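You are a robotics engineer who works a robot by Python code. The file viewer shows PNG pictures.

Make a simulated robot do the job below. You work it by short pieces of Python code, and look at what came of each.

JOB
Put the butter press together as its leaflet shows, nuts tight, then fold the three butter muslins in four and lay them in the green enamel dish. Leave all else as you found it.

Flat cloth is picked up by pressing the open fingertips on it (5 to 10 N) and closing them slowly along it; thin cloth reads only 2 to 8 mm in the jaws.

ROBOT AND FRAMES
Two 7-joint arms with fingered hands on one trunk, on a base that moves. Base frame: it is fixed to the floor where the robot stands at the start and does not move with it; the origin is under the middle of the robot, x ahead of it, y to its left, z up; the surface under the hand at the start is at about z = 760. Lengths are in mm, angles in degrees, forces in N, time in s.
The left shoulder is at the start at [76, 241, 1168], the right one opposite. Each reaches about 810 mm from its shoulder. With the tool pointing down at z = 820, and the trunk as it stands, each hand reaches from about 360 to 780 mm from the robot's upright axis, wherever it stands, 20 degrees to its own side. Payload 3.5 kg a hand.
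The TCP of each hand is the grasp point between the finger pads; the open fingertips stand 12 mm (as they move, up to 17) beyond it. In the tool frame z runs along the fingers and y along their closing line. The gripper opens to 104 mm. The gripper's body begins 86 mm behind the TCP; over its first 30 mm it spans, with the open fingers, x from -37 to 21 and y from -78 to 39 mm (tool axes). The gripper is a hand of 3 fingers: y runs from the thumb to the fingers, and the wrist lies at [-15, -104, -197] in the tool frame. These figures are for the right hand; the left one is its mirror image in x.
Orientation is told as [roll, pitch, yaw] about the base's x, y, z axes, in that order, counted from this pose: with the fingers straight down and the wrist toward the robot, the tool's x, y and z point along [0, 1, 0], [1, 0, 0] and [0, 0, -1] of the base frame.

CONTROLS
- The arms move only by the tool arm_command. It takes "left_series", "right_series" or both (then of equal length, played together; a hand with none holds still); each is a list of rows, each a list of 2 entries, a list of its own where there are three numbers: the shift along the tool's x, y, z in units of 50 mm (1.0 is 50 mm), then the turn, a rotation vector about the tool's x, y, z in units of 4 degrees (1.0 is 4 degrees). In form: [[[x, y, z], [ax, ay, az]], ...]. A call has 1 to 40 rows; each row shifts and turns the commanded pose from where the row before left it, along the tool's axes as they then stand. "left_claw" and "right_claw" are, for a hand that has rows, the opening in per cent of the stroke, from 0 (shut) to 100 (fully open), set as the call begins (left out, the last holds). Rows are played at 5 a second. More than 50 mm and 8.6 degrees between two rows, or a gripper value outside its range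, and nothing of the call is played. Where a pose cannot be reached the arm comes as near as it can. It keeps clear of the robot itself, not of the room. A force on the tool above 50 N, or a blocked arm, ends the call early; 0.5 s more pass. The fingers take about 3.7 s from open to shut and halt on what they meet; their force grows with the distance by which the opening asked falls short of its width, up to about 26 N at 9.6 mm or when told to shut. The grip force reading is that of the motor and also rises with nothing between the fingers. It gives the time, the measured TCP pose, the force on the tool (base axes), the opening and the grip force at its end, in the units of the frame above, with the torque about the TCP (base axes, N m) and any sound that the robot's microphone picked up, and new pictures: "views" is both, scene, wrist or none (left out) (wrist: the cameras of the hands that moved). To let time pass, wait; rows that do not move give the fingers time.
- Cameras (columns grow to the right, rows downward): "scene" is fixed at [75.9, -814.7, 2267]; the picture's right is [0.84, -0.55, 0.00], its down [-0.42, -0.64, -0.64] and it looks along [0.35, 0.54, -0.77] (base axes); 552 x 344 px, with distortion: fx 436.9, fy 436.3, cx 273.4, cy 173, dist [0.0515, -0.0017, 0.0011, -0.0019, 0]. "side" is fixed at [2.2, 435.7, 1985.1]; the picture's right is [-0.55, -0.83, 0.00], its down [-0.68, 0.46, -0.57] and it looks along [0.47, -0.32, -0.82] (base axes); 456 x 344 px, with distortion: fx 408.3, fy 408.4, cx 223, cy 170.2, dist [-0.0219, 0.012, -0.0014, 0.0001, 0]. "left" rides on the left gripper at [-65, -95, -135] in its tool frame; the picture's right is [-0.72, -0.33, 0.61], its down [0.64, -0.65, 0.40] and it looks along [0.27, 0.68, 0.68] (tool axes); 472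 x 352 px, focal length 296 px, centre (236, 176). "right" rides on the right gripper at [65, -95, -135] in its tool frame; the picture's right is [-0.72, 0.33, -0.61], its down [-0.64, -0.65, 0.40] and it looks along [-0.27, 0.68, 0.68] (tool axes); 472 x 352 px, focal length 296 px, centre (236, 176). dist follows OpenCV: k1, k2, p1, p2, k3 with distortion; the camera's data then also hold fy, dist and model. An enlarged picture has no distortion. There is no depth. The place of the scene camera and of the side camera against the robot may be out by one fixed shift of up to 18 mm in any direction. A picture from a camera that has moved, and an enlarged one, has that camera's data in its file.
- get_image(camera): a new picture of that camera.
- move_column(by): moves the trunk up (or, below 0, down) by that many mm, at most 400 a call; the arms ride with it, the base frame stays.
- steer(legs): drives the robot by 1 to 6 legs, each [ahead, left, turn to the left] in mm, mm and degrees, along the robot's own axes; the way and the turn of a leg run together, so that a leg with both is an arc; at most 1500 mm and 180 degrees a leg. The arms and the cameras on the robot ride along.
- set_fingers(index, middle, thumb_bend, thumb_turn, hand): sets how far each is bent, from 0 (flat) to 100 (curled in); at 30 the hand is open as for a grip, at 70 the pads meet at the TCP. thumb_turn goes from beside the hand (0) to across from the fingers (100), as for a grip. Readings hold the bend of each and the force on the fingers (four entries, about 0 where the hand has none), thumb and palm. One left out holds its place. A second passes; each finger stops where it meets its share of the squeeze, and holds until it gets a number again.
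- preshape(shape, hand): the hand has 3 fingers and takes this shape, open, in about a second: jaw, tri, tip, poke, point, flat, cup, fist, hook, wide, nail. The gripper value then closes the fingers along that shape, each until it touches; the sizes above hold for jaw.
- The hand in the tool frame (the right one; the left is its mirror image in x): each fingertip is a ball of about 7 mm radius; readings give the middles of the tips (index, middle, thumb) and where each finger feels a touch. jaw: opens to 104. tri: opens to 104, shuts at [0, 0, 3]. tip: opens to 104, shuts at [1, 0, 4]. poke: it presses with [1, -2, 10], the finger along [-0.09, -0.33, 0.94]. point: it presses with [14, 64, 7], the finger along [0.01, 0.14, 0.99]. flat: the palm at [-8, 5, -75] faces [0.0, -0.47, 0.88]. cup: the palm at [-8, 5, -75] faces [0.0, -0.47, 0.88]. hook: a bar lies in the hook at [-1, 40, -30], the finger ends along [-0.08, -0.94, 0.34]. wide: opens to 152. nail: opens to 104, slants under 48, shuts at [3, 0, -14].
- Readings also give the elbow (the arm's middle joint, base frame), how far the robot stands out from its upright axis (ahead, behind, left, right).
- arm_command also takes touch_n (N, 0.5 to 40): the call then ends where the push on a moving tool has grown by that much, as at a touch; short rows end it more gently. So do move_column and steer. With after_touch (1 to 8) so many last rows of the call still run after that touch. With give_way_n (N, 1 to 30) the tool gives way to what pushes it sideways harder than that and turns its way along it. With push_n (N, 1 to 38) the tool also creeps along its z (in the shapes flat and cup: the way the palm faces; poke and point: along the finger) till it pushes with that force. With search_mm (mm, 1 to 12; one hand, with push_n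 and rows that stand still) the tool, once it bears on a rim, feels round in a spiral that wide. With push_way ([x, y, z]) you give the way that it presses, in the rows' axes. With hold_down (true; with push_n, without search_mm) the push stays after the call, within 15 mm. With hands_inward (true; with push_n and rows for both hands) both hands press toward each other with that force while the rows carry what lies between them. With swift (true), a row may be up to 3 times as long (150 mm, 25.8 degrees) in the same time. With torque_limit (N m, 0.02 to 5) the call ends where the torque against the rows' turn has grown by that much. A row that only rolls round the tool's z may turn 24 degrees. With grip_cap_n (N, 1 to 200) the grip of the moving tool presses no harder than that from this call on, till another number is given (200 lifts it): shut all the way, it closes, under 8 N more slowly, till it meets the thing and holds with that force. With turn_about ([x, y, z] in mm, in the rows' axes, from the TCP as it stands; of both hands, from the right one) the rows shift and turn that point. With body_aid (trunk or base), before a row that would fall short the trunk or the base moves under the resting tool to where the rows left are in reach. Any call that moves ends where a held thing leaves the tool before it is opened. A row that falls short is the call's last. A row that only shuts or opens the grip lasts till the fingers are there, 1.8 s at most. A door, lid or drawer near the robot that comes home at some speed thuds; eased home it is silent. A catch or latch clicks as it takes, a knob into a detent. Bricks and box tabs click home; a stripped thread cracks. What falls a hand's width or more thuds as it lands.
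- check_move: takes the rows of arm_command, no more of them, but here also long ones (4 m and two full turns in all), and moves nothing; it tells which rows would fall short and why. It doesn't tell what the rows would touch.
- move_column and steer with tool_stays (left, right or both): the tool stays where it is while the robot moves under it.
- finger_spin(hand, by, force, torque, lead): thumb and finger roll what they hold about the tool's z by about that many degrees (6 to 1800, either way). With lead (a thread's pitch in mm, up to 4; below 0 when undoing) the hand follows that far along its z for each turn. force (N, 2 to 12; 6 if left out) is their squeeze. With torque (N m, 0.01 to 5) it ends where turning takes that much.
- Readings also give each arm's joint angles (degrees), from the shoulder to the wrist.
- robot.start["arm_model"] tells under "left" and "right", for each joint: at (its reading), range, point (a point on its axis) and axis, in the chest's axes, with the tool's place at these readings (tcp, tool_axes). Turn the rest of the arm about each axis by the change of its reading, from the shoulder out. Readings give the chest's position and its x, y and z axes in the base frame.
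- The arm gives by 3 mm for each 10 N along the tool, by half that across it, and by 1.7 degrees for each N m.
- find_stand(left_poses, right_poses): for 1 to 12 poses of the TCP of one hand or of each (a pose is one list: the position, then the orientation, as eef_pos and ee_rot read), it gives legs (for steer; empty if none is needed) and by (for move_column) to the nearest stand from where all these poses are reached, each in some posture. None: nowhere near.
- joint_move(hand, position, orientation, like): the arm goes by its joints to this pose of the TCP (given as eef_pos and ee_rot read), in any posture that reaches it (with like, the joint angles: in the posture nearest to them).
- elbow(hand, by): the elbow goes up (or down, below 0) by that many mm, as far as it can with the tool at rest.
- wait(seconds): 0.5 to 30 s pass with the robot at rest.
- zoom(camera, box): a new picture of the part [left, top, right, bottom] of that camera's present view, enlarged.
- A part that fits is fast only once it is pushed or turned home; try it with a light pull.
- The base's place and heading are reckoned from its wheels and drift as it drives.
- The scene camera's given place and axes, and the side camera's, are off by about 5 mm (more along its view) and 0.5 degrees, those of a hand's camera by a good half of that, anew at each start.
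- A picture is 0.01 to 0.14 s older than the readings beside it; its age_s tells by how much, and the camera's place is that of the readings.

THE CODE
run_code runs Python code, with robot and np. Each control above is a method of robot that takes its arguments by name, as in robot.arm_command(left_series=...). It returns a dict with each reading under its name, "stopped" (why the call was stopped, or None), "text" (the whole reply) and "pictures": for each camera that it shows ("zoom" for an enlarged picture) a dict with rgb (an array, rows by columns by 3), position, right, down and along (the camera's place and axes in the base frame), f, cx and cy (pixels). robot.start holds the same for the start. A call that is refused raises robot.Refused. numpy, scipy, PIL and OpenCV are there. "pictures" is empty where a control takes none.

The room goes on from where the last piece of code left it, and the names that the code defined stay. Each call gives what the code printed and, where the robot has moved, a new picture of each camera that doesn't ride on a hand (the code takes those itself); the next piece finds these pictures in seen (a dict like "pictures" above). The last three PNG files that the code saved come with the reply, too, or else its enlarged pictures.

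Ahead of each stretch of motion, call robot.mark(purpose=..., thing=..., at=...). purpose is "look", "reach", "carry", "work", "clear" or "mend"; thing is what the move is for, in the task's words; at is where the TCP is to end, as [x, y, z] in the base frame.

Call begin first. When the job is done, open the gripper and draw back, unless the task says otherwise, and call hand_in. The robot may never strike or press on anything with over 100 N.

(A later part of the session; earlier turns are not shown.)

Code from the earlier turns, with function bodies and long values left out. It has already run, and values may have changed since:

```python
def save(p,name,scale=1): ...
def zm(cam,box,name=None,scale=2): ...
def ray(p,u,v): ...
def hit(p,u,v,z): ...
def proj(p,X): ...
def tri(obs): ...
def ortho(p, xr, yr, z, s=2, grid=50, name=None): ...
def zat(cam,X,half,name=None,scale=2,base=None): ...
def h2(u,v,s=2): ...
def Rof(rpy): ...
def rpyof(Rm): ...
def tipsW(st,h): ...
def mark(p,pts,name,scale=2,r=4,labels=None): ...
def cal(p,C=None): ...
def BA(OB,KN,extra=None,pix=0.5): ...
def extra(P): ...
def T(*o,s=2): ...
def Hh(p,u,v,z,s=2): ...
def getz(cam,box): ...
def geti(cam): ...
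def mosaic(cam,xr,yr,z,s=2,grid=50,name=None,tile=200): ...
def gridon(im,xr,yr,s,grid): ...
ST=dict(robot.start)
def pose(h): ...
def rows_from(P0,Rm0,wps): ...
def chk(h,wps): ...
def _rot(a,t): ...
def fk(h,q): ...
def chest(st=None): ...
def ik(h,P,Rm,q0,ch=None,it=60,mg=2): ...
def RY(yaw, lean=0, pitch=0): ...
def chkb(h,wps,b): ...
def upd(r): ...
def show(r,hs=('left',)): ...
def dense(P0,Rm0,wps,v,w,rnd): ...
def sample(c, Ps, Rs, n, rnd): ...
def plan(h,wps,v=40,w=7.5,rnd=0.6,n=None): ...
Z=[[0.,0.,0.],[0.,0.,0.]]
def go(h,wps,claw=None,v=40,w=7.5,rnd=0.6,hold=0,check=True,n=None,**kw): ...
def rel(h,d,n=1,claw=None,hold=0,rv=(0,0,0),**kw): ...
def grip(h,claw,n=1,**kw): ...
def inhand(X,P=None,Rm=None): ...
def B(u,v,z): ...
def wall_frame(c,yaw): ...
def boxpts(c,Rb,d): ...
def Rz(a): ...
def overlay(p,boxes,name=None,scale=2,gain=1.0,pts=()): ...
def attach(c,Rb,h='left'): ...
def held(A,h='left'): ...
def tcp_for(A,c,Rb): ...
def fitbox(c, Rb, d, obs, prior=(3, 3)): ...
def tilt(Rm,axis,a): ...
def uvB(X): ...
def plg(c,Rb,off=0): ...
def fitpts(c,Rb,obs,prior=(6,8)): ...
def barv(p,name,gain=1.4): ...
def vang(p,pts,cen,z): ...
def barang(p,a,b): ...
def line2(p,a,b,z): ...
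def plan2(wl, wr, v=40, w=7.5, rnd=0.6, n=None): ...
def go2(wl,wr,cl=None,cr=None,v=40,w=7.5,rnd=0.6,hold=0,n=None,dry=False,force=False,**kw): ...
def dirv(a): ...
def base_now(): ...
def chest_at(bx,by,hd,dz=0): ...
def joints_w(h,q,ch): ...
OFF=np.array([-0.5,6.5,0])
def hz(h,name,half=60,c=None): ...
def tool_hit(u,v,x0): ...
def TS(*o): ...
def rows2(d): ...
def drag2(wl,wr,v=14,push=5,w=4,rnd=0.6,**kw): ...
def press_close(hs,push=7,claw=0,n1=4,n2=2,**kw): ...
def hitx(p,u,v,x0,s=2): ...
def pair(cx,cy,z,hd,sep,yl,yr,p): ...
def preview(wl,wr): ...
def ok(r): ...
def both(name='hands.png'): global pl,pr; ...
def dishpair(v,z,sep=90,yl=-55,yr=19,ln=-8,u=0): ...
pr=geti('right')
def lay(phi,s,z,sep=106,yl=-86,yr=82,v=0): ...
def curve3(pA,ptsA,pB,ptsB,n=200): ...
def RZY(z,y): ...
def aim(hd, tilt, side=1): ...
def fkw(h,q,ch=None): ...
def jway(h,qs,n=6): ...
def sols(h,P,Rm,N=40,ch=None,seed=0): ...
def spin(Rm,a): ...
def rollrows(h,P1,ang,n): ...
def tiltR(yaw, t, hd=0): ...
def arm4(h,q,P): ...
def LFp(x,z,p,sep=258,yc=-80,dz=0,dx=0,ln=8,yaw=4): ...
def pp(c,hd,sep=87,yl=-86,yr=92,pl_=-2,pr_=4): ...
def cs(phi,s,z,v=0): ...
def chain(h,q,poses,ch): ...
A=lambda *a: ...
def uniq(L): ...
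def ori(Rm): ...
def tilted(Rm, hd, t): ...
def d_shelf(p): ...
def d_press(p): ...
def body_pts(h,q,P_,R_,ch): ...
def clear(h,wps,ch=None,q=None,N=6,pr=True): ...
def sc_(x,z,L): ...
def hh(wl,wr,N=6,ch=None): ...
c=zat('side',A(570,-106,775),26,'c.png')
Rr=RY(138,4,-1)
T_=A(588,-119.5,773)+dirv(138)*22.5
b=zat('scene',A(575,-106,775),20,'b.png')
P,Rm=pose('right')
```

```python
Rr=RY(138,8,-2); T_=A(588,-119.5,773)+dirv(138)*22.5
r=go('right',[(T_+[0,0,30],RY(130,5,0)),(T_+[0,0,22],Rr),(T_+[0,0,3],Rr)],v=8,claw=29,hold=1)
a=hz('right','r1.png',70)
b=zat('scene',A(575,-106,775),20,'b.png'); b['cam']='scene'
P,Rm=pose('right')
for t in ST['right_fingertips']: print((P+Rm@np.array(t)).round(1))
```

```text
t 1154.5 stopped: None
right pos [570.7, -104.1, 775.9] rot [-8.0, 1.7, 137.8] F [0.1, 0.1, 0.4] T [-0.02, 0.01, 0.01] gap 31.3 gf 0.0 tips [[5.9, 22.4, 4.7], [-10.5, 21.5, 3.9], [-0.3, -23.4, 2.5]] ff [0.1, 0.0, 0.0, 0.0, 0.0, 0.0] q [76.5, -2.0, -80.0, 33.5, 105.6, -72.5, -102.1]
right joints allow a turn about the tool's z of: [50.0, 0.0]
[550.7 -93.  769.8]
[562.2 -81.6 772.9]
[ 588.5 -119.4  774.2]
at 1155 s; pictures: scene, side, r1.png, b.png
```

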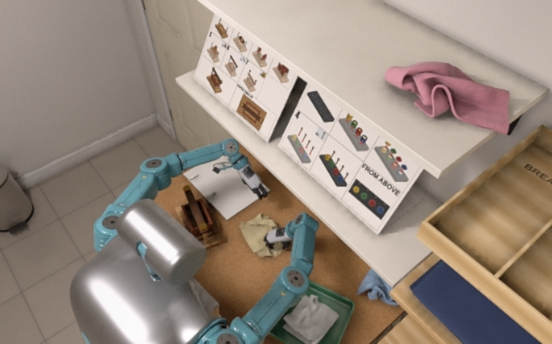

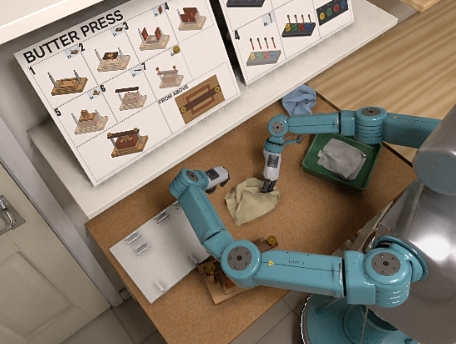

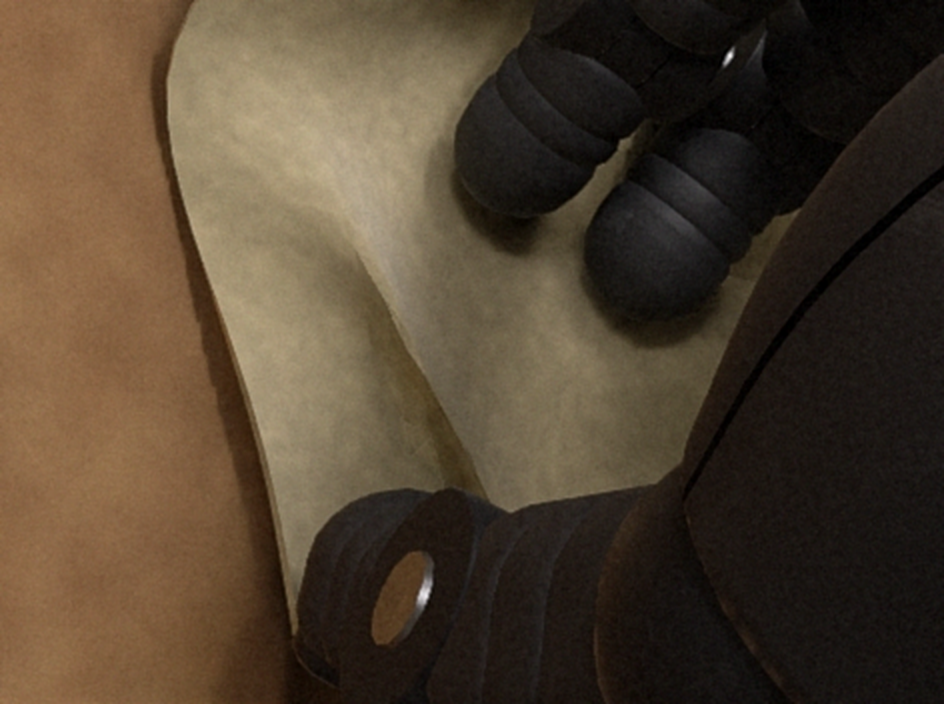

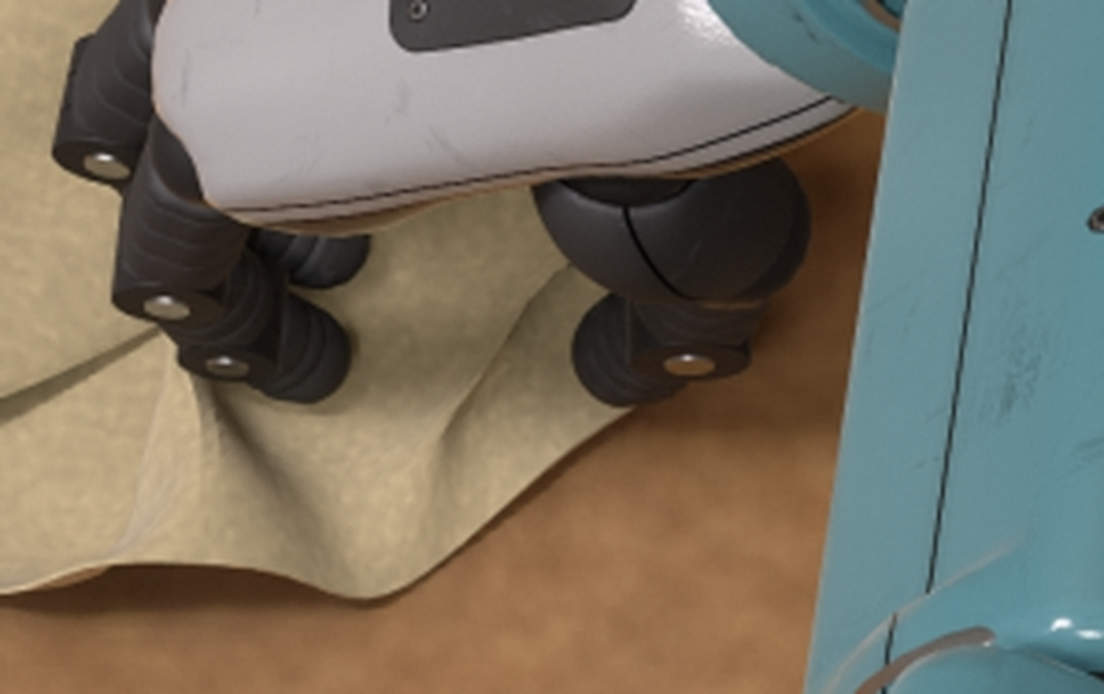

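```python
P,Rm=pose('right')
for Rr in (RY(138,9,2),RY(136,11,2),RY(138,10,1)):
    r=go('right',[(A(571,-104.5,773.5),Rr)],v=8,w=4)
    if r: break
if r:
    r=press_close(('right',),push=6.5,n1=4,n2=8)
    a=hz('right','r1.png',70)
    b=zat('scene',A(575,-106,775),20,'b.png'); b['cam']='scene'
```

```text
t 1155.7 stopped: None
right pos [571.2, -104.7, 773.3] rot [-8.8, -1.6, 138.1] F [-0.7, 1.0, 0.1] T [-0.11, -0.09, 0.02] gap 31.7 gf 0.1 tips [[5.9, 22.4, 4.7], [-12.1, 21.4, 3.1], [0.3, -24.3, 2.9]] ff [0.2, 0.1, 0.0, 0.1, 0.0, 0.1] q [75.7, -3.2, -77.6, 28.4, 107.7, -74.2, -107.4]
right joints allow a turn about the tool's z of: [50.0, 0.0]
t 1156.9 stopped: None
right pos [572.8, -103.9, 773.3] rot [-8.8, -1.3, 138.1] F [-1.3, -1.8, 7.3] T [-0.2, -0.15, -0.05] gap 29.0 gf 0.0 tips [[5.9, 22.4, 4.7], [-11.3, 21.1, 3.7], [1.0, -22.8, 2.9]] ff [0.0, 0.0, 0.0, 0.0, 4.5, 0.0] q [76.0, -4.4, -77.5, 26.2, 107.6, -74.5, -108.3]
left_mean force: [-1.01, 0.2, -0.66] | right_mean force: [-1.42, -1.46, 6.32] | right_touch: [-, -, [5.4, -26.1, 12.2]] | right joints allow a turn about the tool's z of: [50.0, 0.0]
t 1160.2 stopped: None
right pos [573.4, -104.0, 773.5] rot [-8.9, -1.4, 138.1] F [1.2, -1.2, 6.2] T [-0.13, -0.15, 0.02] gap 0.0 gf 12.1 tips [[7.3, -1.7, 3.1], [-11.8, -0.3, 4.8], [-1.7, -9.8, 4.5]] ff [0.0, 0.1, 0.0, 0.1, 2.9, 0.0] q [76.0, -4.3, -77.3, 26.3, 107.5, -74.5, -108.5]
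left_mean force: [-0.88, 0.09, -0.69] | right_mean force: [0.6, -2.12, 5.99] | right_touch: [-, -, [1.8, -14.1, 12.3]] | right joints allow a turn about the tool's z of: [50.0, 0.0]
at 1160 s; pictures: scene, side, r1.png, b.png
```

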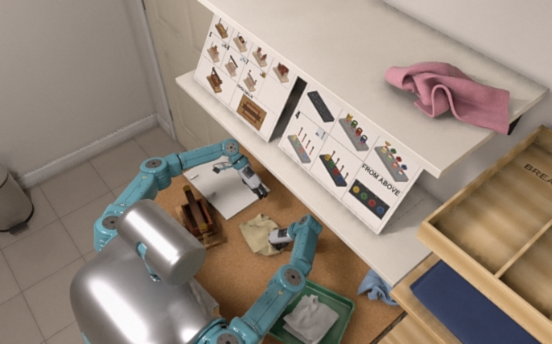

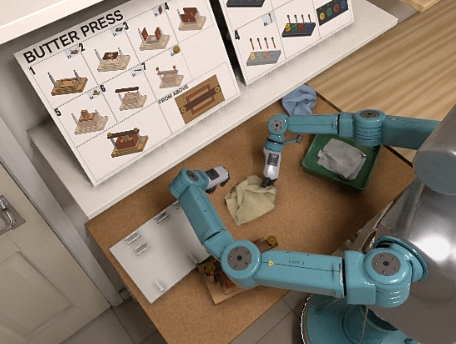

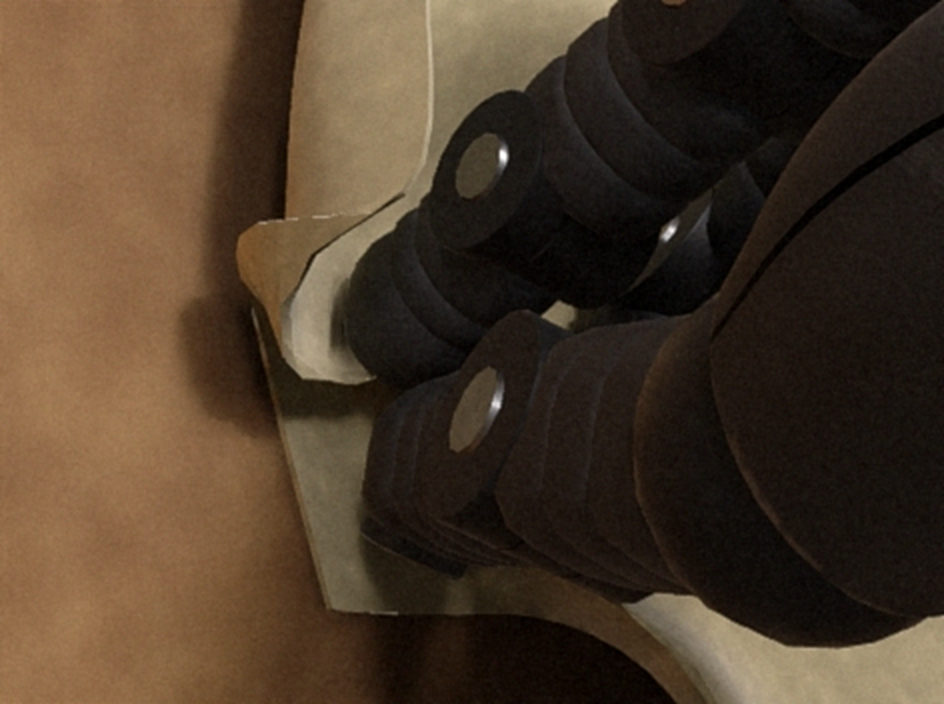

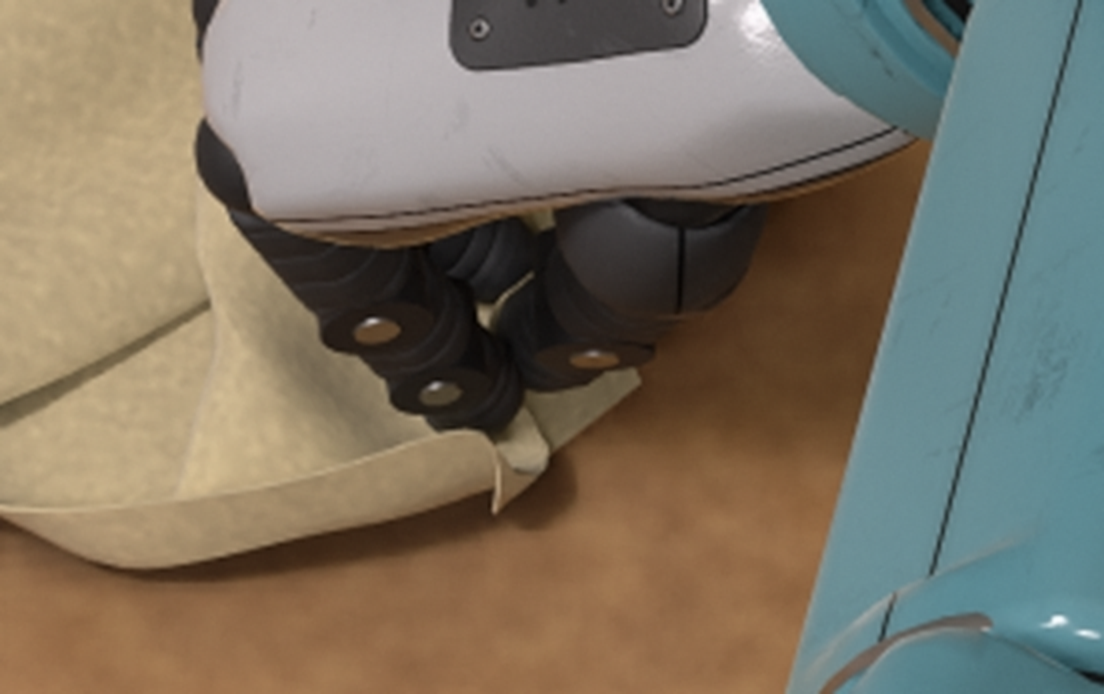

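```python
robot.mark(purpose='work',thing='olive butter muslin',at=[512,40,805])
r=go('right',[(A(571,-103,790),RY(136,10,1)),(A(565,-97,812),RY(132,10,0))],v=10,hold=1)
a=hz('right','r1.png',90)
b=zat('scene',A(560,-90,790),30,'b.png'); b['cam']='scene'
c=zat('left',A(560,-90,790),70,'c.png'); c['cam']='left'
```

```text
t 1161.9 stopped: None
right pos [563.1, -97.6, 809.3] rot [-10.0, -0.7, 132.3] F [-0.3, -0.6, 0.0] T [0.09, -0.06, -0.04] gap 0.0 gf 5.2 tips [[5.5, -1.5, 2.9], [-11.8, -0.3, 4.8], [-2.2, -11.2, 3.7]] ff [0.1, 0.0, 0.0, 0.0, 0.1, 0.1] q [76.5, 6.4, -78.1, 52.1, 103.5, -67.4, -88.1]
right joints allow a turn about the tool's z of: [200.0, -20.0]
at 1162 s; pictures: scene, side, r1.png, b.png, c.png
```

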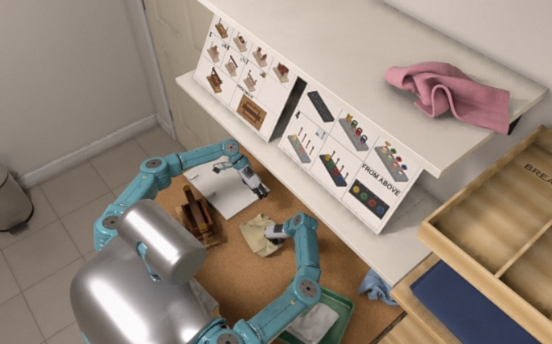

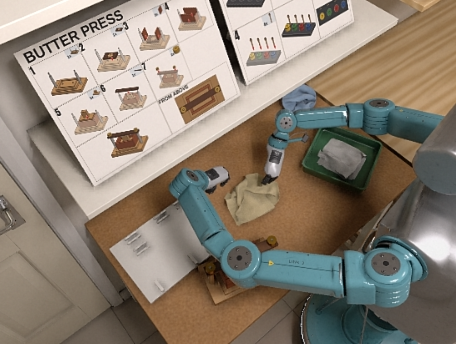

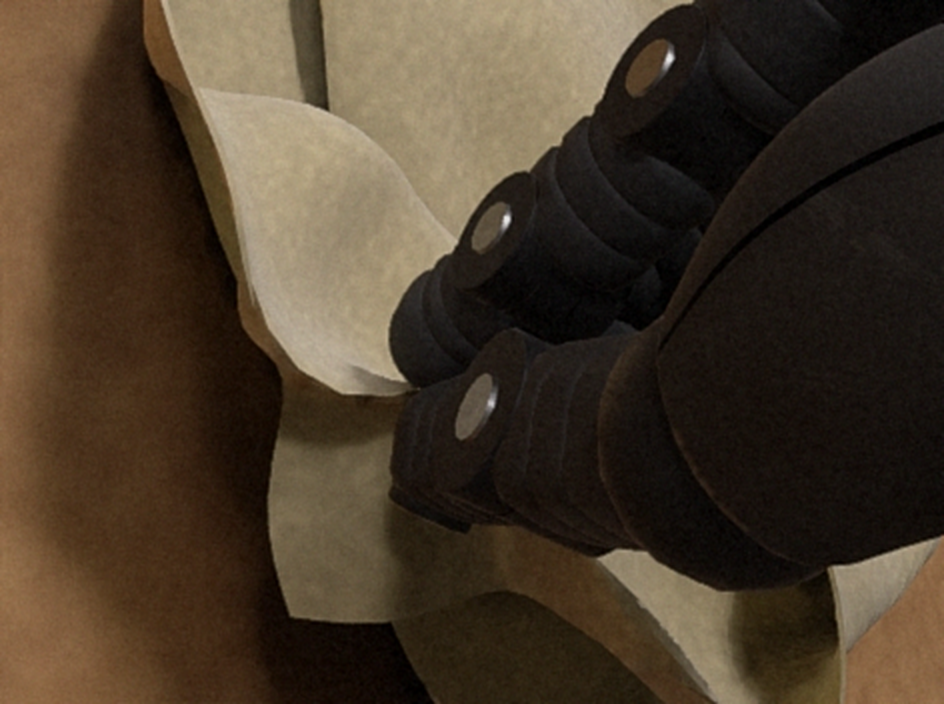

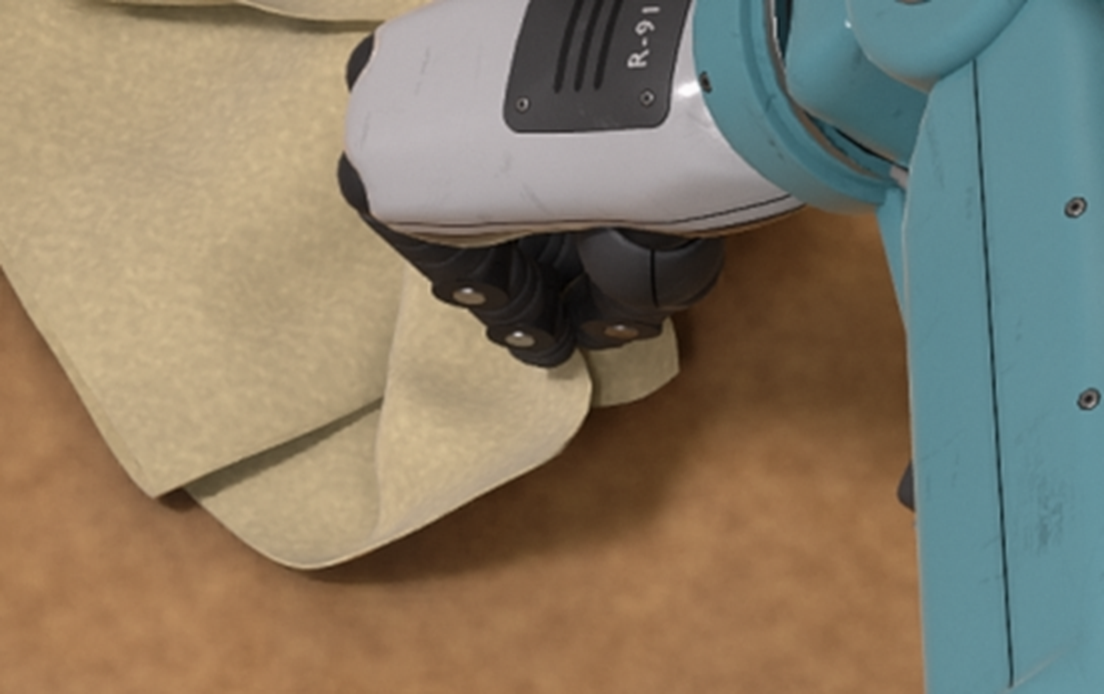

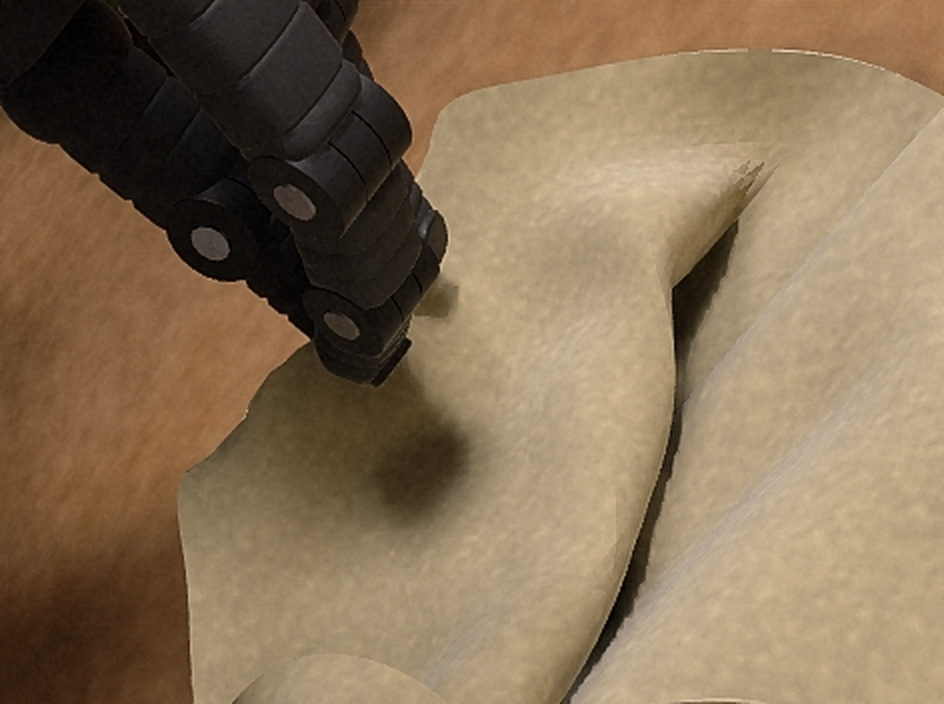

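```python
wr=[(A(552,-80,848),RY(130,12,0)),(A(535,-25,856),RY(126,16,-6)),(A(523,18,826),RY(122,18,-12)),(A(520,33,803),RY(122,18,-14))]
clear('right',wr); hh(None,wr); go2(None,wr,v=20,dry=True);
```

```text
right {'err': (0.1, [520.0, 33.0, 803.0]), 'shelf': (87, 'wrist', [535.0, -25.0, 856.0]), 'press': (54, 'knuckle', [520.0, 33.0, 803.0]), 'low': (76, 'knuckle', [520.0, 33.0, 803.0])} [ 81. -15. -92.  47.  80. -52. -52.]
hand-hand (46, 'knuckle', 'cuff', 3, np.float64(1.0))
ok 12 rows
at 1162 s; pictures: scene, side
```

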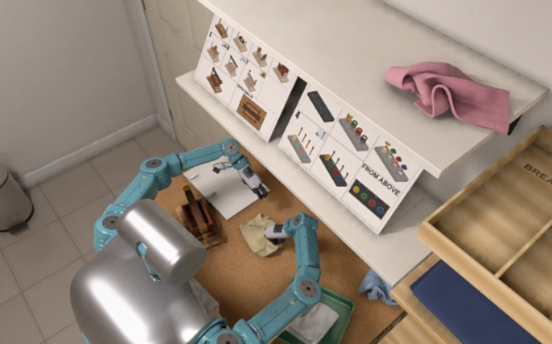

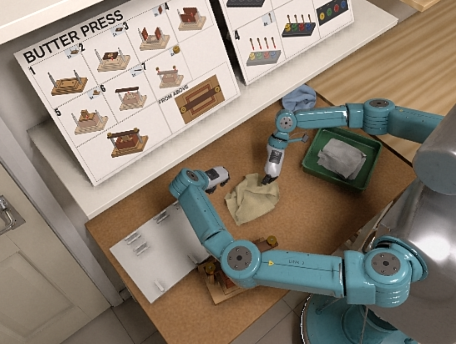

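```python
r=go('right',wr,v=20,hold=1)
both('hands.png')
p1=zat('scene',A(560,-20,780),45,'sc.png'); p1['cam']='scene'
p2=zat('side',A(560,-20,780),55,'sd.png'); p2['cam']='side'
```

```text
t 1164.7 stopped: None
right pos [520.3, 32.7, 802.0] rot [-18.5, 13.7, 117.5] F [-0.2, 0.0, 0.8] T [-0.02, -0.04, 0.02] gap 0.0 gf 5.4 tips [[6.0, -0.6, 2.8], [-11.8, -0.3, 4.8], [-2.2, -11.2, 3.7]] ff [0.0, 0.1, 0.0, 0.1, 0.0, 0.0] q [80.1, -15.8, -91.1, 46.0, 79.5, -52.2, -52.2]
right joints allow a turn about the tool's z of: [100.0, -10.0]
at 1165 s; pictures: scene, side, hands.png, sc.png, sd.png
```

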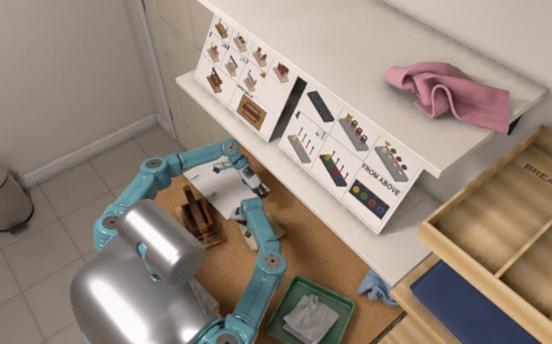

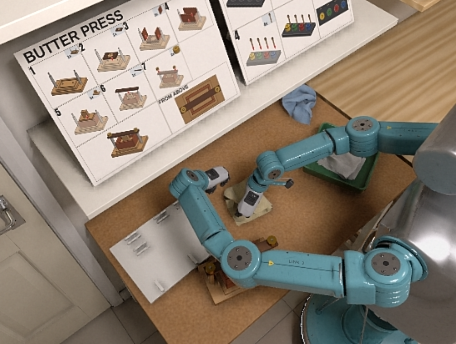

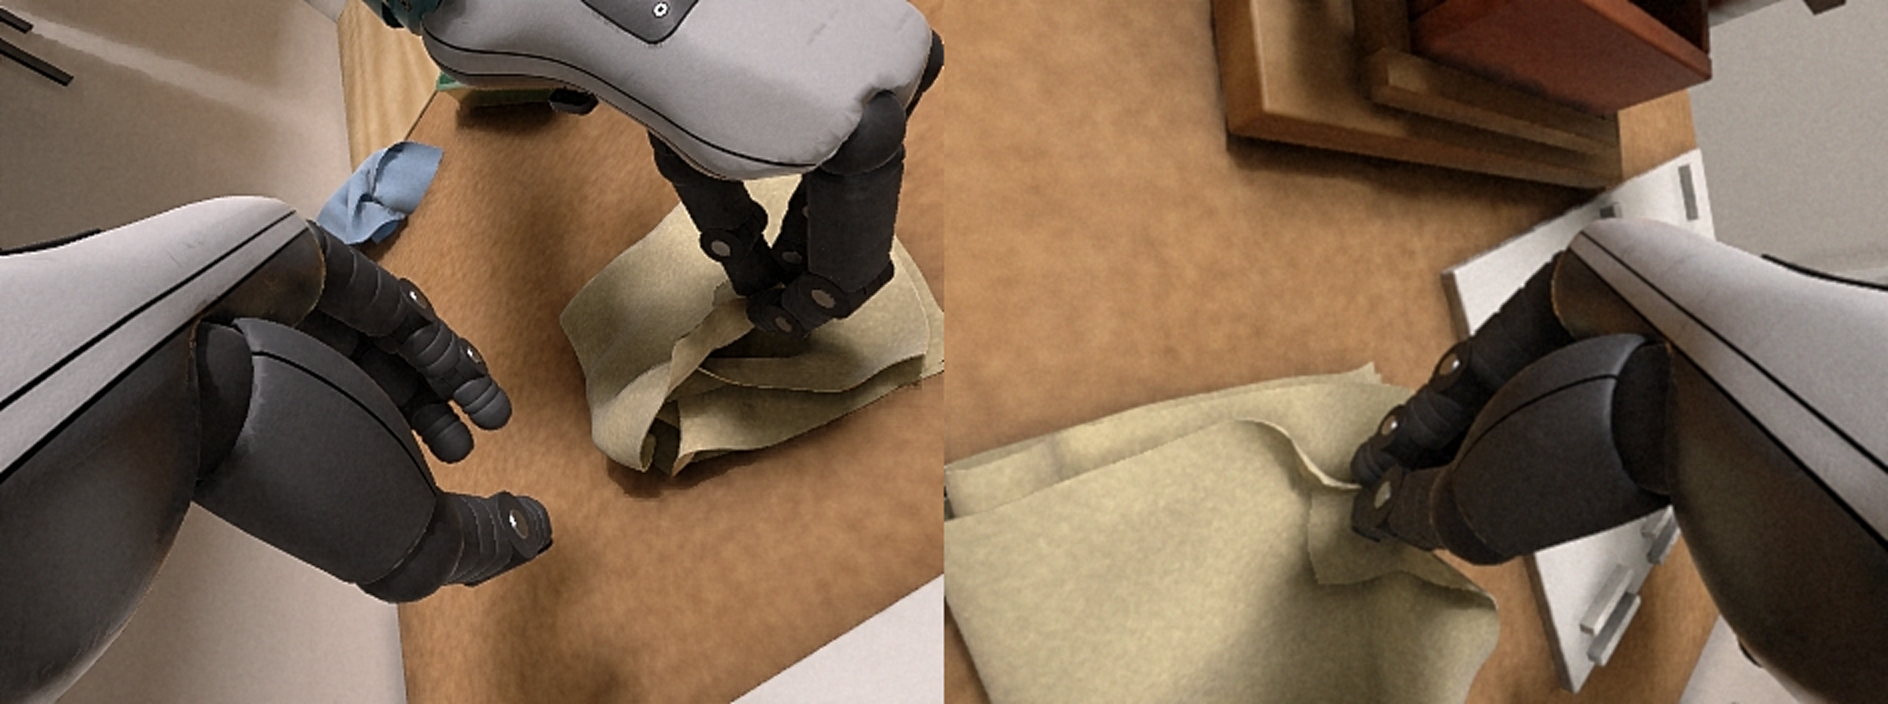

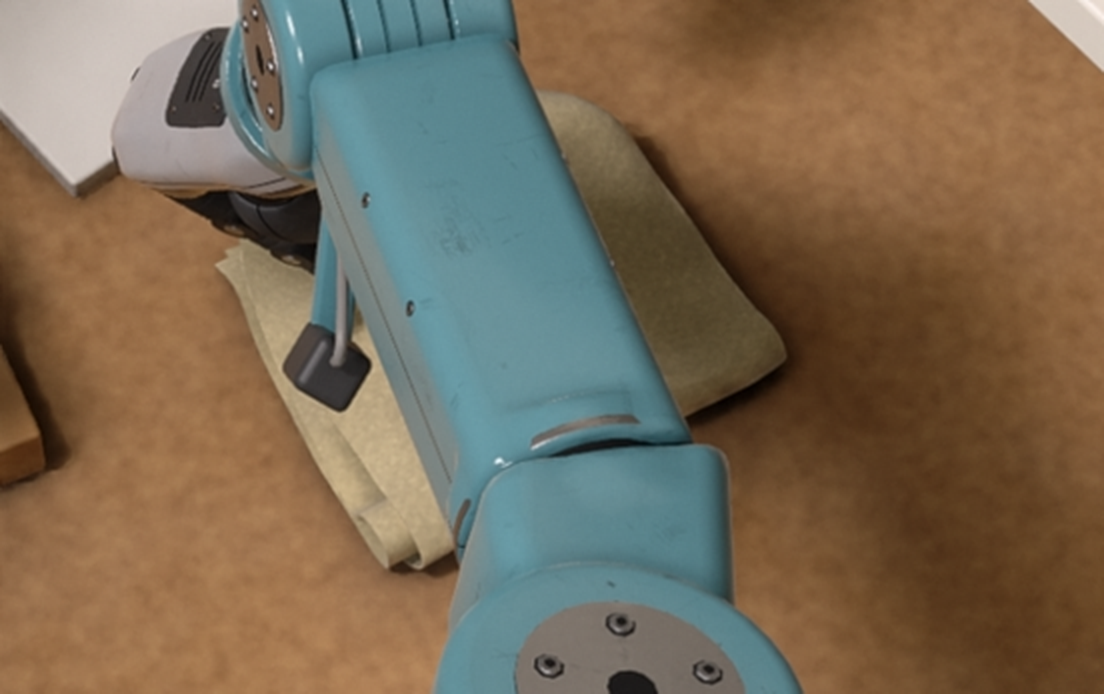

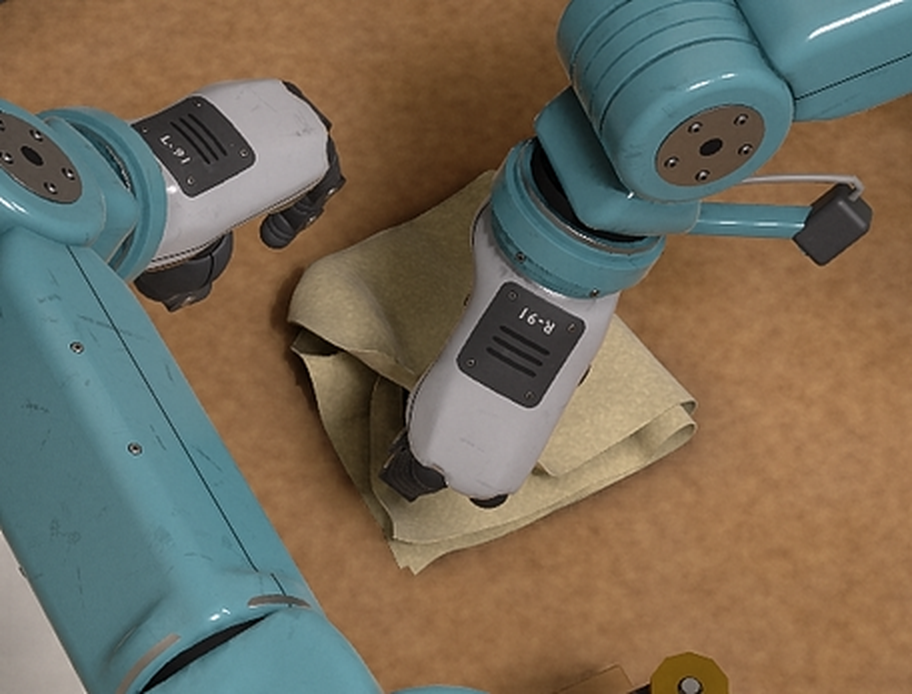

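```python
curve3(pr,[(20,514),(100,487),(200,450),(280,420),(310,422)],p2,[(695,402),(650,420),(600,450),(558,478),(537,462)])
print('corners',Hh(pr,1372-944,364,763).round(),Hh(pr,1381-944,378,766).round(), Hh(p1,243,240,775).round()+OFF)
print('lower hem',[Hh(pr,u-944,v,765).round() for u,v in [(950,465),(1060,428),(1200,392),(1300,375)]])
print('tail tip',Hh(pr,1318-944,582,790).round())
print('nose',TS((p1,418,568),(p2,697,402)),TS((p1,388,568),(p2,697,428)))
a=zat('left',A(540,30,790),60,'a.png'); a['cam']='left'
```

```text
(20, 514) -> [676. 410.] [492.8 -61.8 776.3] 0.0
(100, 487) -> [652. 419.] [491.9 -48.1 783.3] 0.0
(200, 450) -> [610. 444.] [491.7 -26.7 784.3] 0.0
(280, 420) -> [560. 477.] [492.9  -2.9 779.2] 0.0
(310, 422) -> [549. 471.] [494.7   1.8 786.3] 0.1
corners [497.  66. 763.] [502.  67. 766.] [505.5  60.5 775. ]
lower hem [array([484., -60., 765.]), array([483., -38., 765.]), array([486.,  -1., 765.]), array([491.,  33., 765.])]
tail tip [545.   7. 790.]
nose (array([490.6, -72.1, 774. ]), array([1.2, 1.2])) (array([482.7, -65.8, 771.3]), array([0.5, 0.5]))
at 1165 s; pictures: a.png
```

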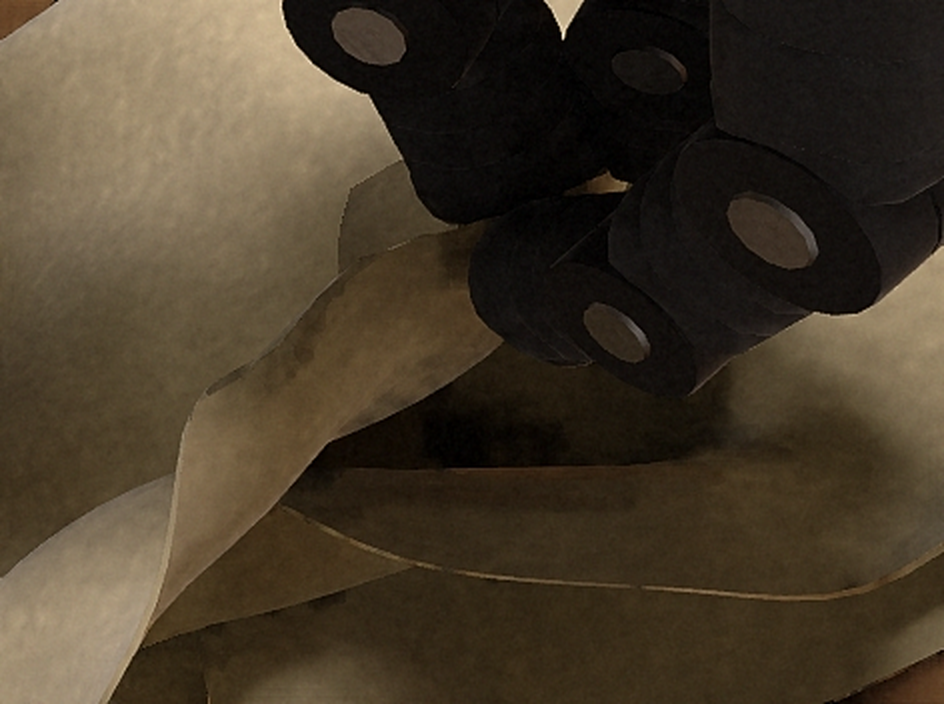

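```python
robot.mark(purpose='clear',thing='olive butter muslin',at=[505,55,850])
r=go('right',[(A(518,35,796),RY(122,16,-8))],v=8,w=5)
r=upd(robot.arm_command(right_series=[Z]*3,right_claw=42)); show(r,('right',))
both('hands.png')
```

```text
t 1165.7 stopped: None
right pos [518.2, 35.1, 796.9] rot [-16.5, 7.5, 119.6] F [-0.5, -1.0, 1.0] T [0.08, -0.1, -0.02] gap 0.0 gf 5.2 tips [[6.0, -0.6, 2.8], [-11.8, -0.3, 4.8], [-2.2, -11.2, 3.7]] ff [0.0, 0.0, 0.0, 0.1, 0.1, 0.1] q [77.3, -14.3, -86.5, 44.0, 84.7, -51.1, -61.0]
right joints allow a turn about the tool's z of: [110.0, -10.0]
t 1167.4 stopped: None
right pos [517.9, 35.4, 796.9] rot [-16.5, 7.5, 119.6] F [-0.5, -0.6, 0.9] T [0.03, -0.09, -0.02] gap 42.8 gf 0.0 tips [[6.1, 29.2, 4.0], [-11.4, 29.4, 3.5], [0.0, -29.8, 3.1]] ff [0.0, 0.0, 0.1, 0.0, 0.1, 0.0] q [77.3, -14.3, -86.6, 44.0, 84.7, -51.1, -60.9]
left_mean force: [-1.04, 0.67, -0.82] | right_mean force: [-0.61, -0.72, 1.08] | right joints allow a turn about the tool's z of: [110.0, -10.0]
at 1167 s; pictures: scene, side, hands.png
```

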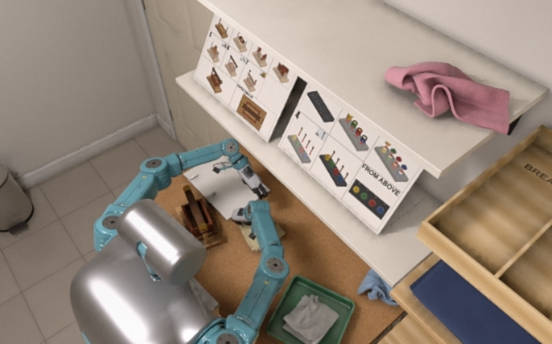

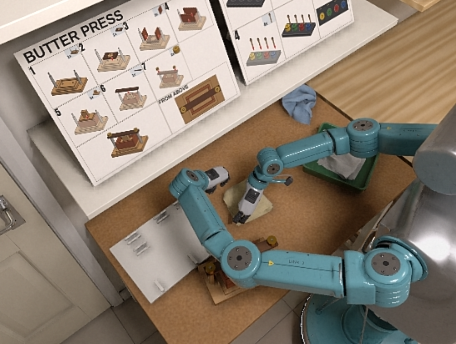

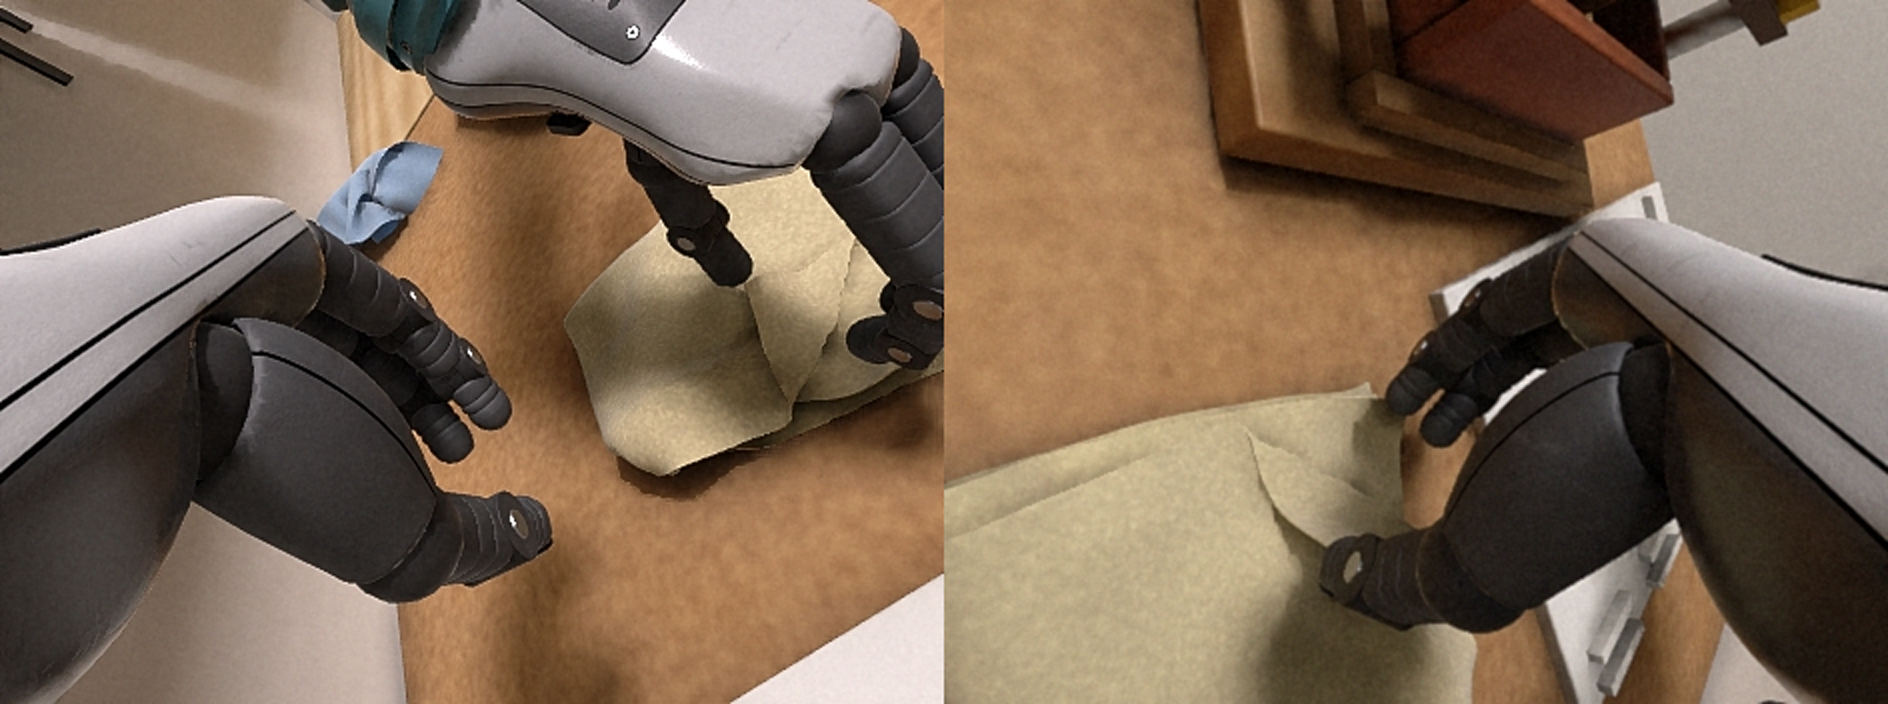

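```python
a=zat('left',A(530,25,785),50,'a.png'); a['cam']='left'
b=hz('right','b.png',70,c=(525,25,785))
P,Rm=pose('right')
for t in ST['right_fingertips']: print((P+Rm@np.array(t)).round(1))
```

```text
[499.9  57.6 787.6]
[513.9  66.6 792.9]
[533.5   9.8 797.8]
at 1167 s; pictures: a.png, b.png
```

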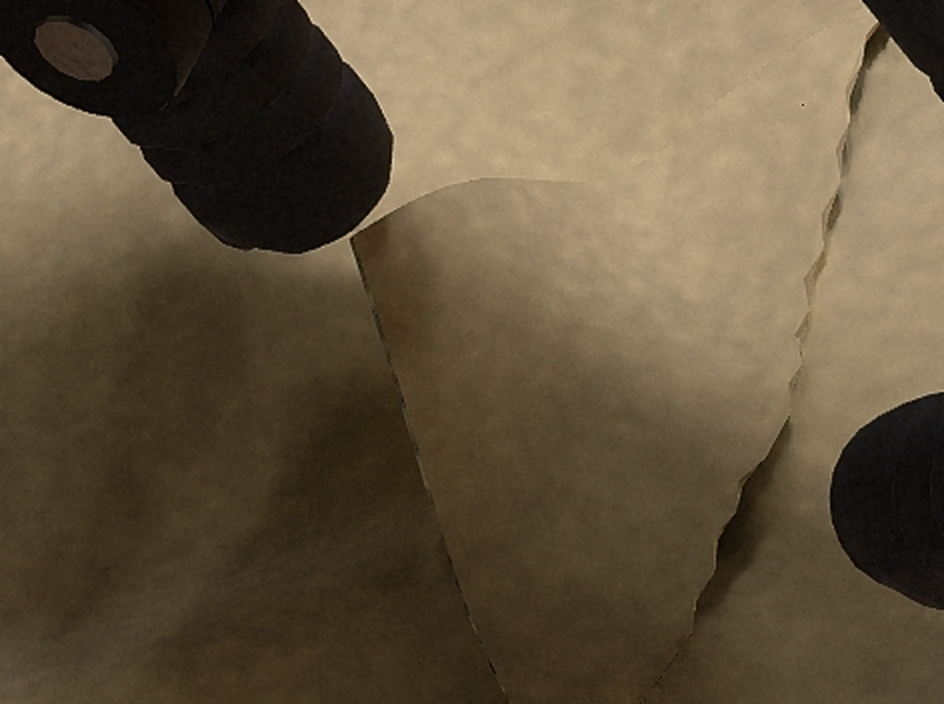

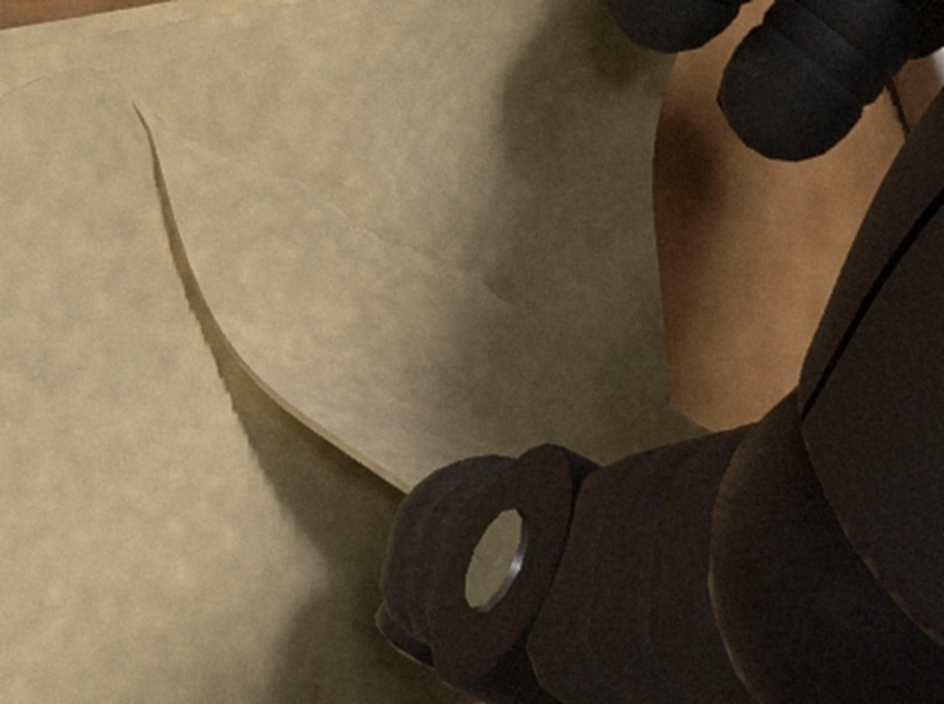

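```python
curve3(b,[(137,103),(185,275),(240,360),(330,440),(405,490)],a,[(352,238),(420,195),(480,178),(600,182),(660,145),(820,35),(880,0)])
for z in (780,785,790,795): print(z,Hh(a,352,238,z).round(1), Hh(a,500,695,z-8).round(1), Hh(a,790,400,z-8).round(1))
print(TS((a,790,410),(b,515,305)))
```

```text
(137, 103) -> [864.   9.] [495.9   9.1 769.5] 0.0
(185, 275) -> [682. 130.] [511.3   8.5 770.6] 0.0
(240, 360) -> [583. 181.] [519.2   9.2 774.1] 0.0
(330, 440) -> [455. 185.] [525.7   9.3 783.9] 0.0
(405, 490) -> [382. 219.] [530.9  11.6 788.9] 0.1
780 [535.4   3.4 780. ] [548.   44.1 772. ] [518.   36.9 772. ]
785 [534.5   7.8 785. ] [546.8  47.3 777. ] [517.5  40.3 777. ]
790 [533.5  12.1 790. ] [545.6  50.5 782. ] [517.   43.6 782. ]
795 [532.5  16.4 795. ] [544.4  53.7 787. ] [516.4  47.  787. ]
(array([522.2,  38.7, 775.8]), array([4.3, 4.3]))
at 1167 s; pictures: none, as the robot has not moved
```

```python
Rr=RY(120,16,6); th=np.array(ST['right_fingertips'][2])
def TH(p,R_): return (np.array(p,float)-R_@th,R_)
R1=RY(120,16,-2)
wr=[TH((540,0,796),R1),TH((540,0,783),Rr),TH((523,30,783),Rr),TH((508,55,785),Rr),TH((503,62,810),Rr)]
for p,_ in wr: print(p.round())
clear('right',wr); hh(None,wr); go2(None,wr,v=10,rnd=0.4,dry=True);
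```

```text
[525.  26. 798.]
[524.  25. 789.]
[507.  55. 789.]
[492.  80. 791.]
[487.  87. 816.]
right {'err': (0.1, [492.0, 80.0, 791.0]), 'shelf': (146, 'wrist', [519.0, 34.0, 797.0]), 'press': (31, 'knuckle', [489.0, 84.0, 808.0]), 'low': (74, 'knuckle', [504.0, 59.0, 789.0])} [ 74. -19. -78.  37.  94. -48. -73.]
hand-hand (35, 'knuckle', 'wrist', 4, np.float64(0.17))
ok 13 rows
at 1167 s; pictures: scene, side
```

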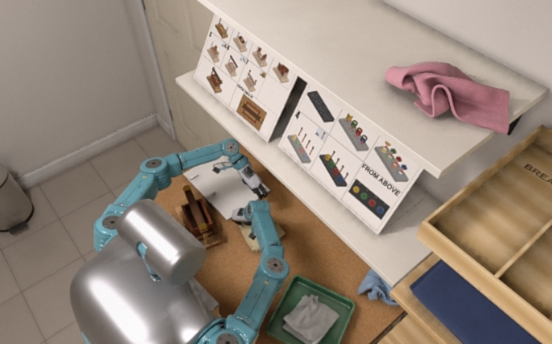

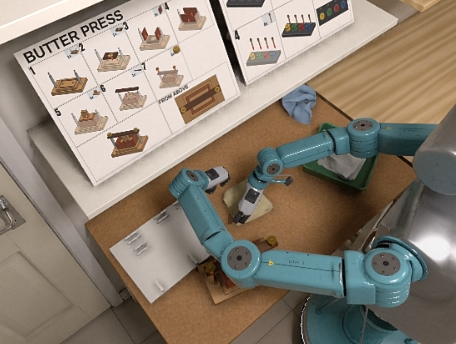

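```python
robot.mark(purpose='work',thing='olive butter muslin',at=[487,87,816])
wr=[TH((540,0,796),R1),TH((541,-1,784),Rr),TH((537,6,783.5),Rr),TH((523,30,783.5),Rr),TH((508,55,785),Rr),TH((505,58,812),Rr)]
r=go('right',wr,v=9,rnd=0.4,hold=1)
both('hands.png')
```

```text
t 1170.7 stopped: None
right pos [490.1, 82.0, 817.8] rot [-16.0, -5.5, 121.8] F [-0.2, -0.6, -0.7] T [0.13, -0.04, -0.04] gap 42.8 gf 0.0 tips [[6.1, 29.2, 4.0], [-11.4, 29.4, 3.5], [0.0, -29.8, 3.1]] ff [0.1, 0.0, 0.0, 0.1, 0.1, 0.1] q [75.6, -18.1, -81.9, 37.8, 97.4, -47.2, -73.1]
right joints allow a turn about the tool's z of: [10.0, 0.0]
at 1171 s; pictures: scene, side, hands.png
```

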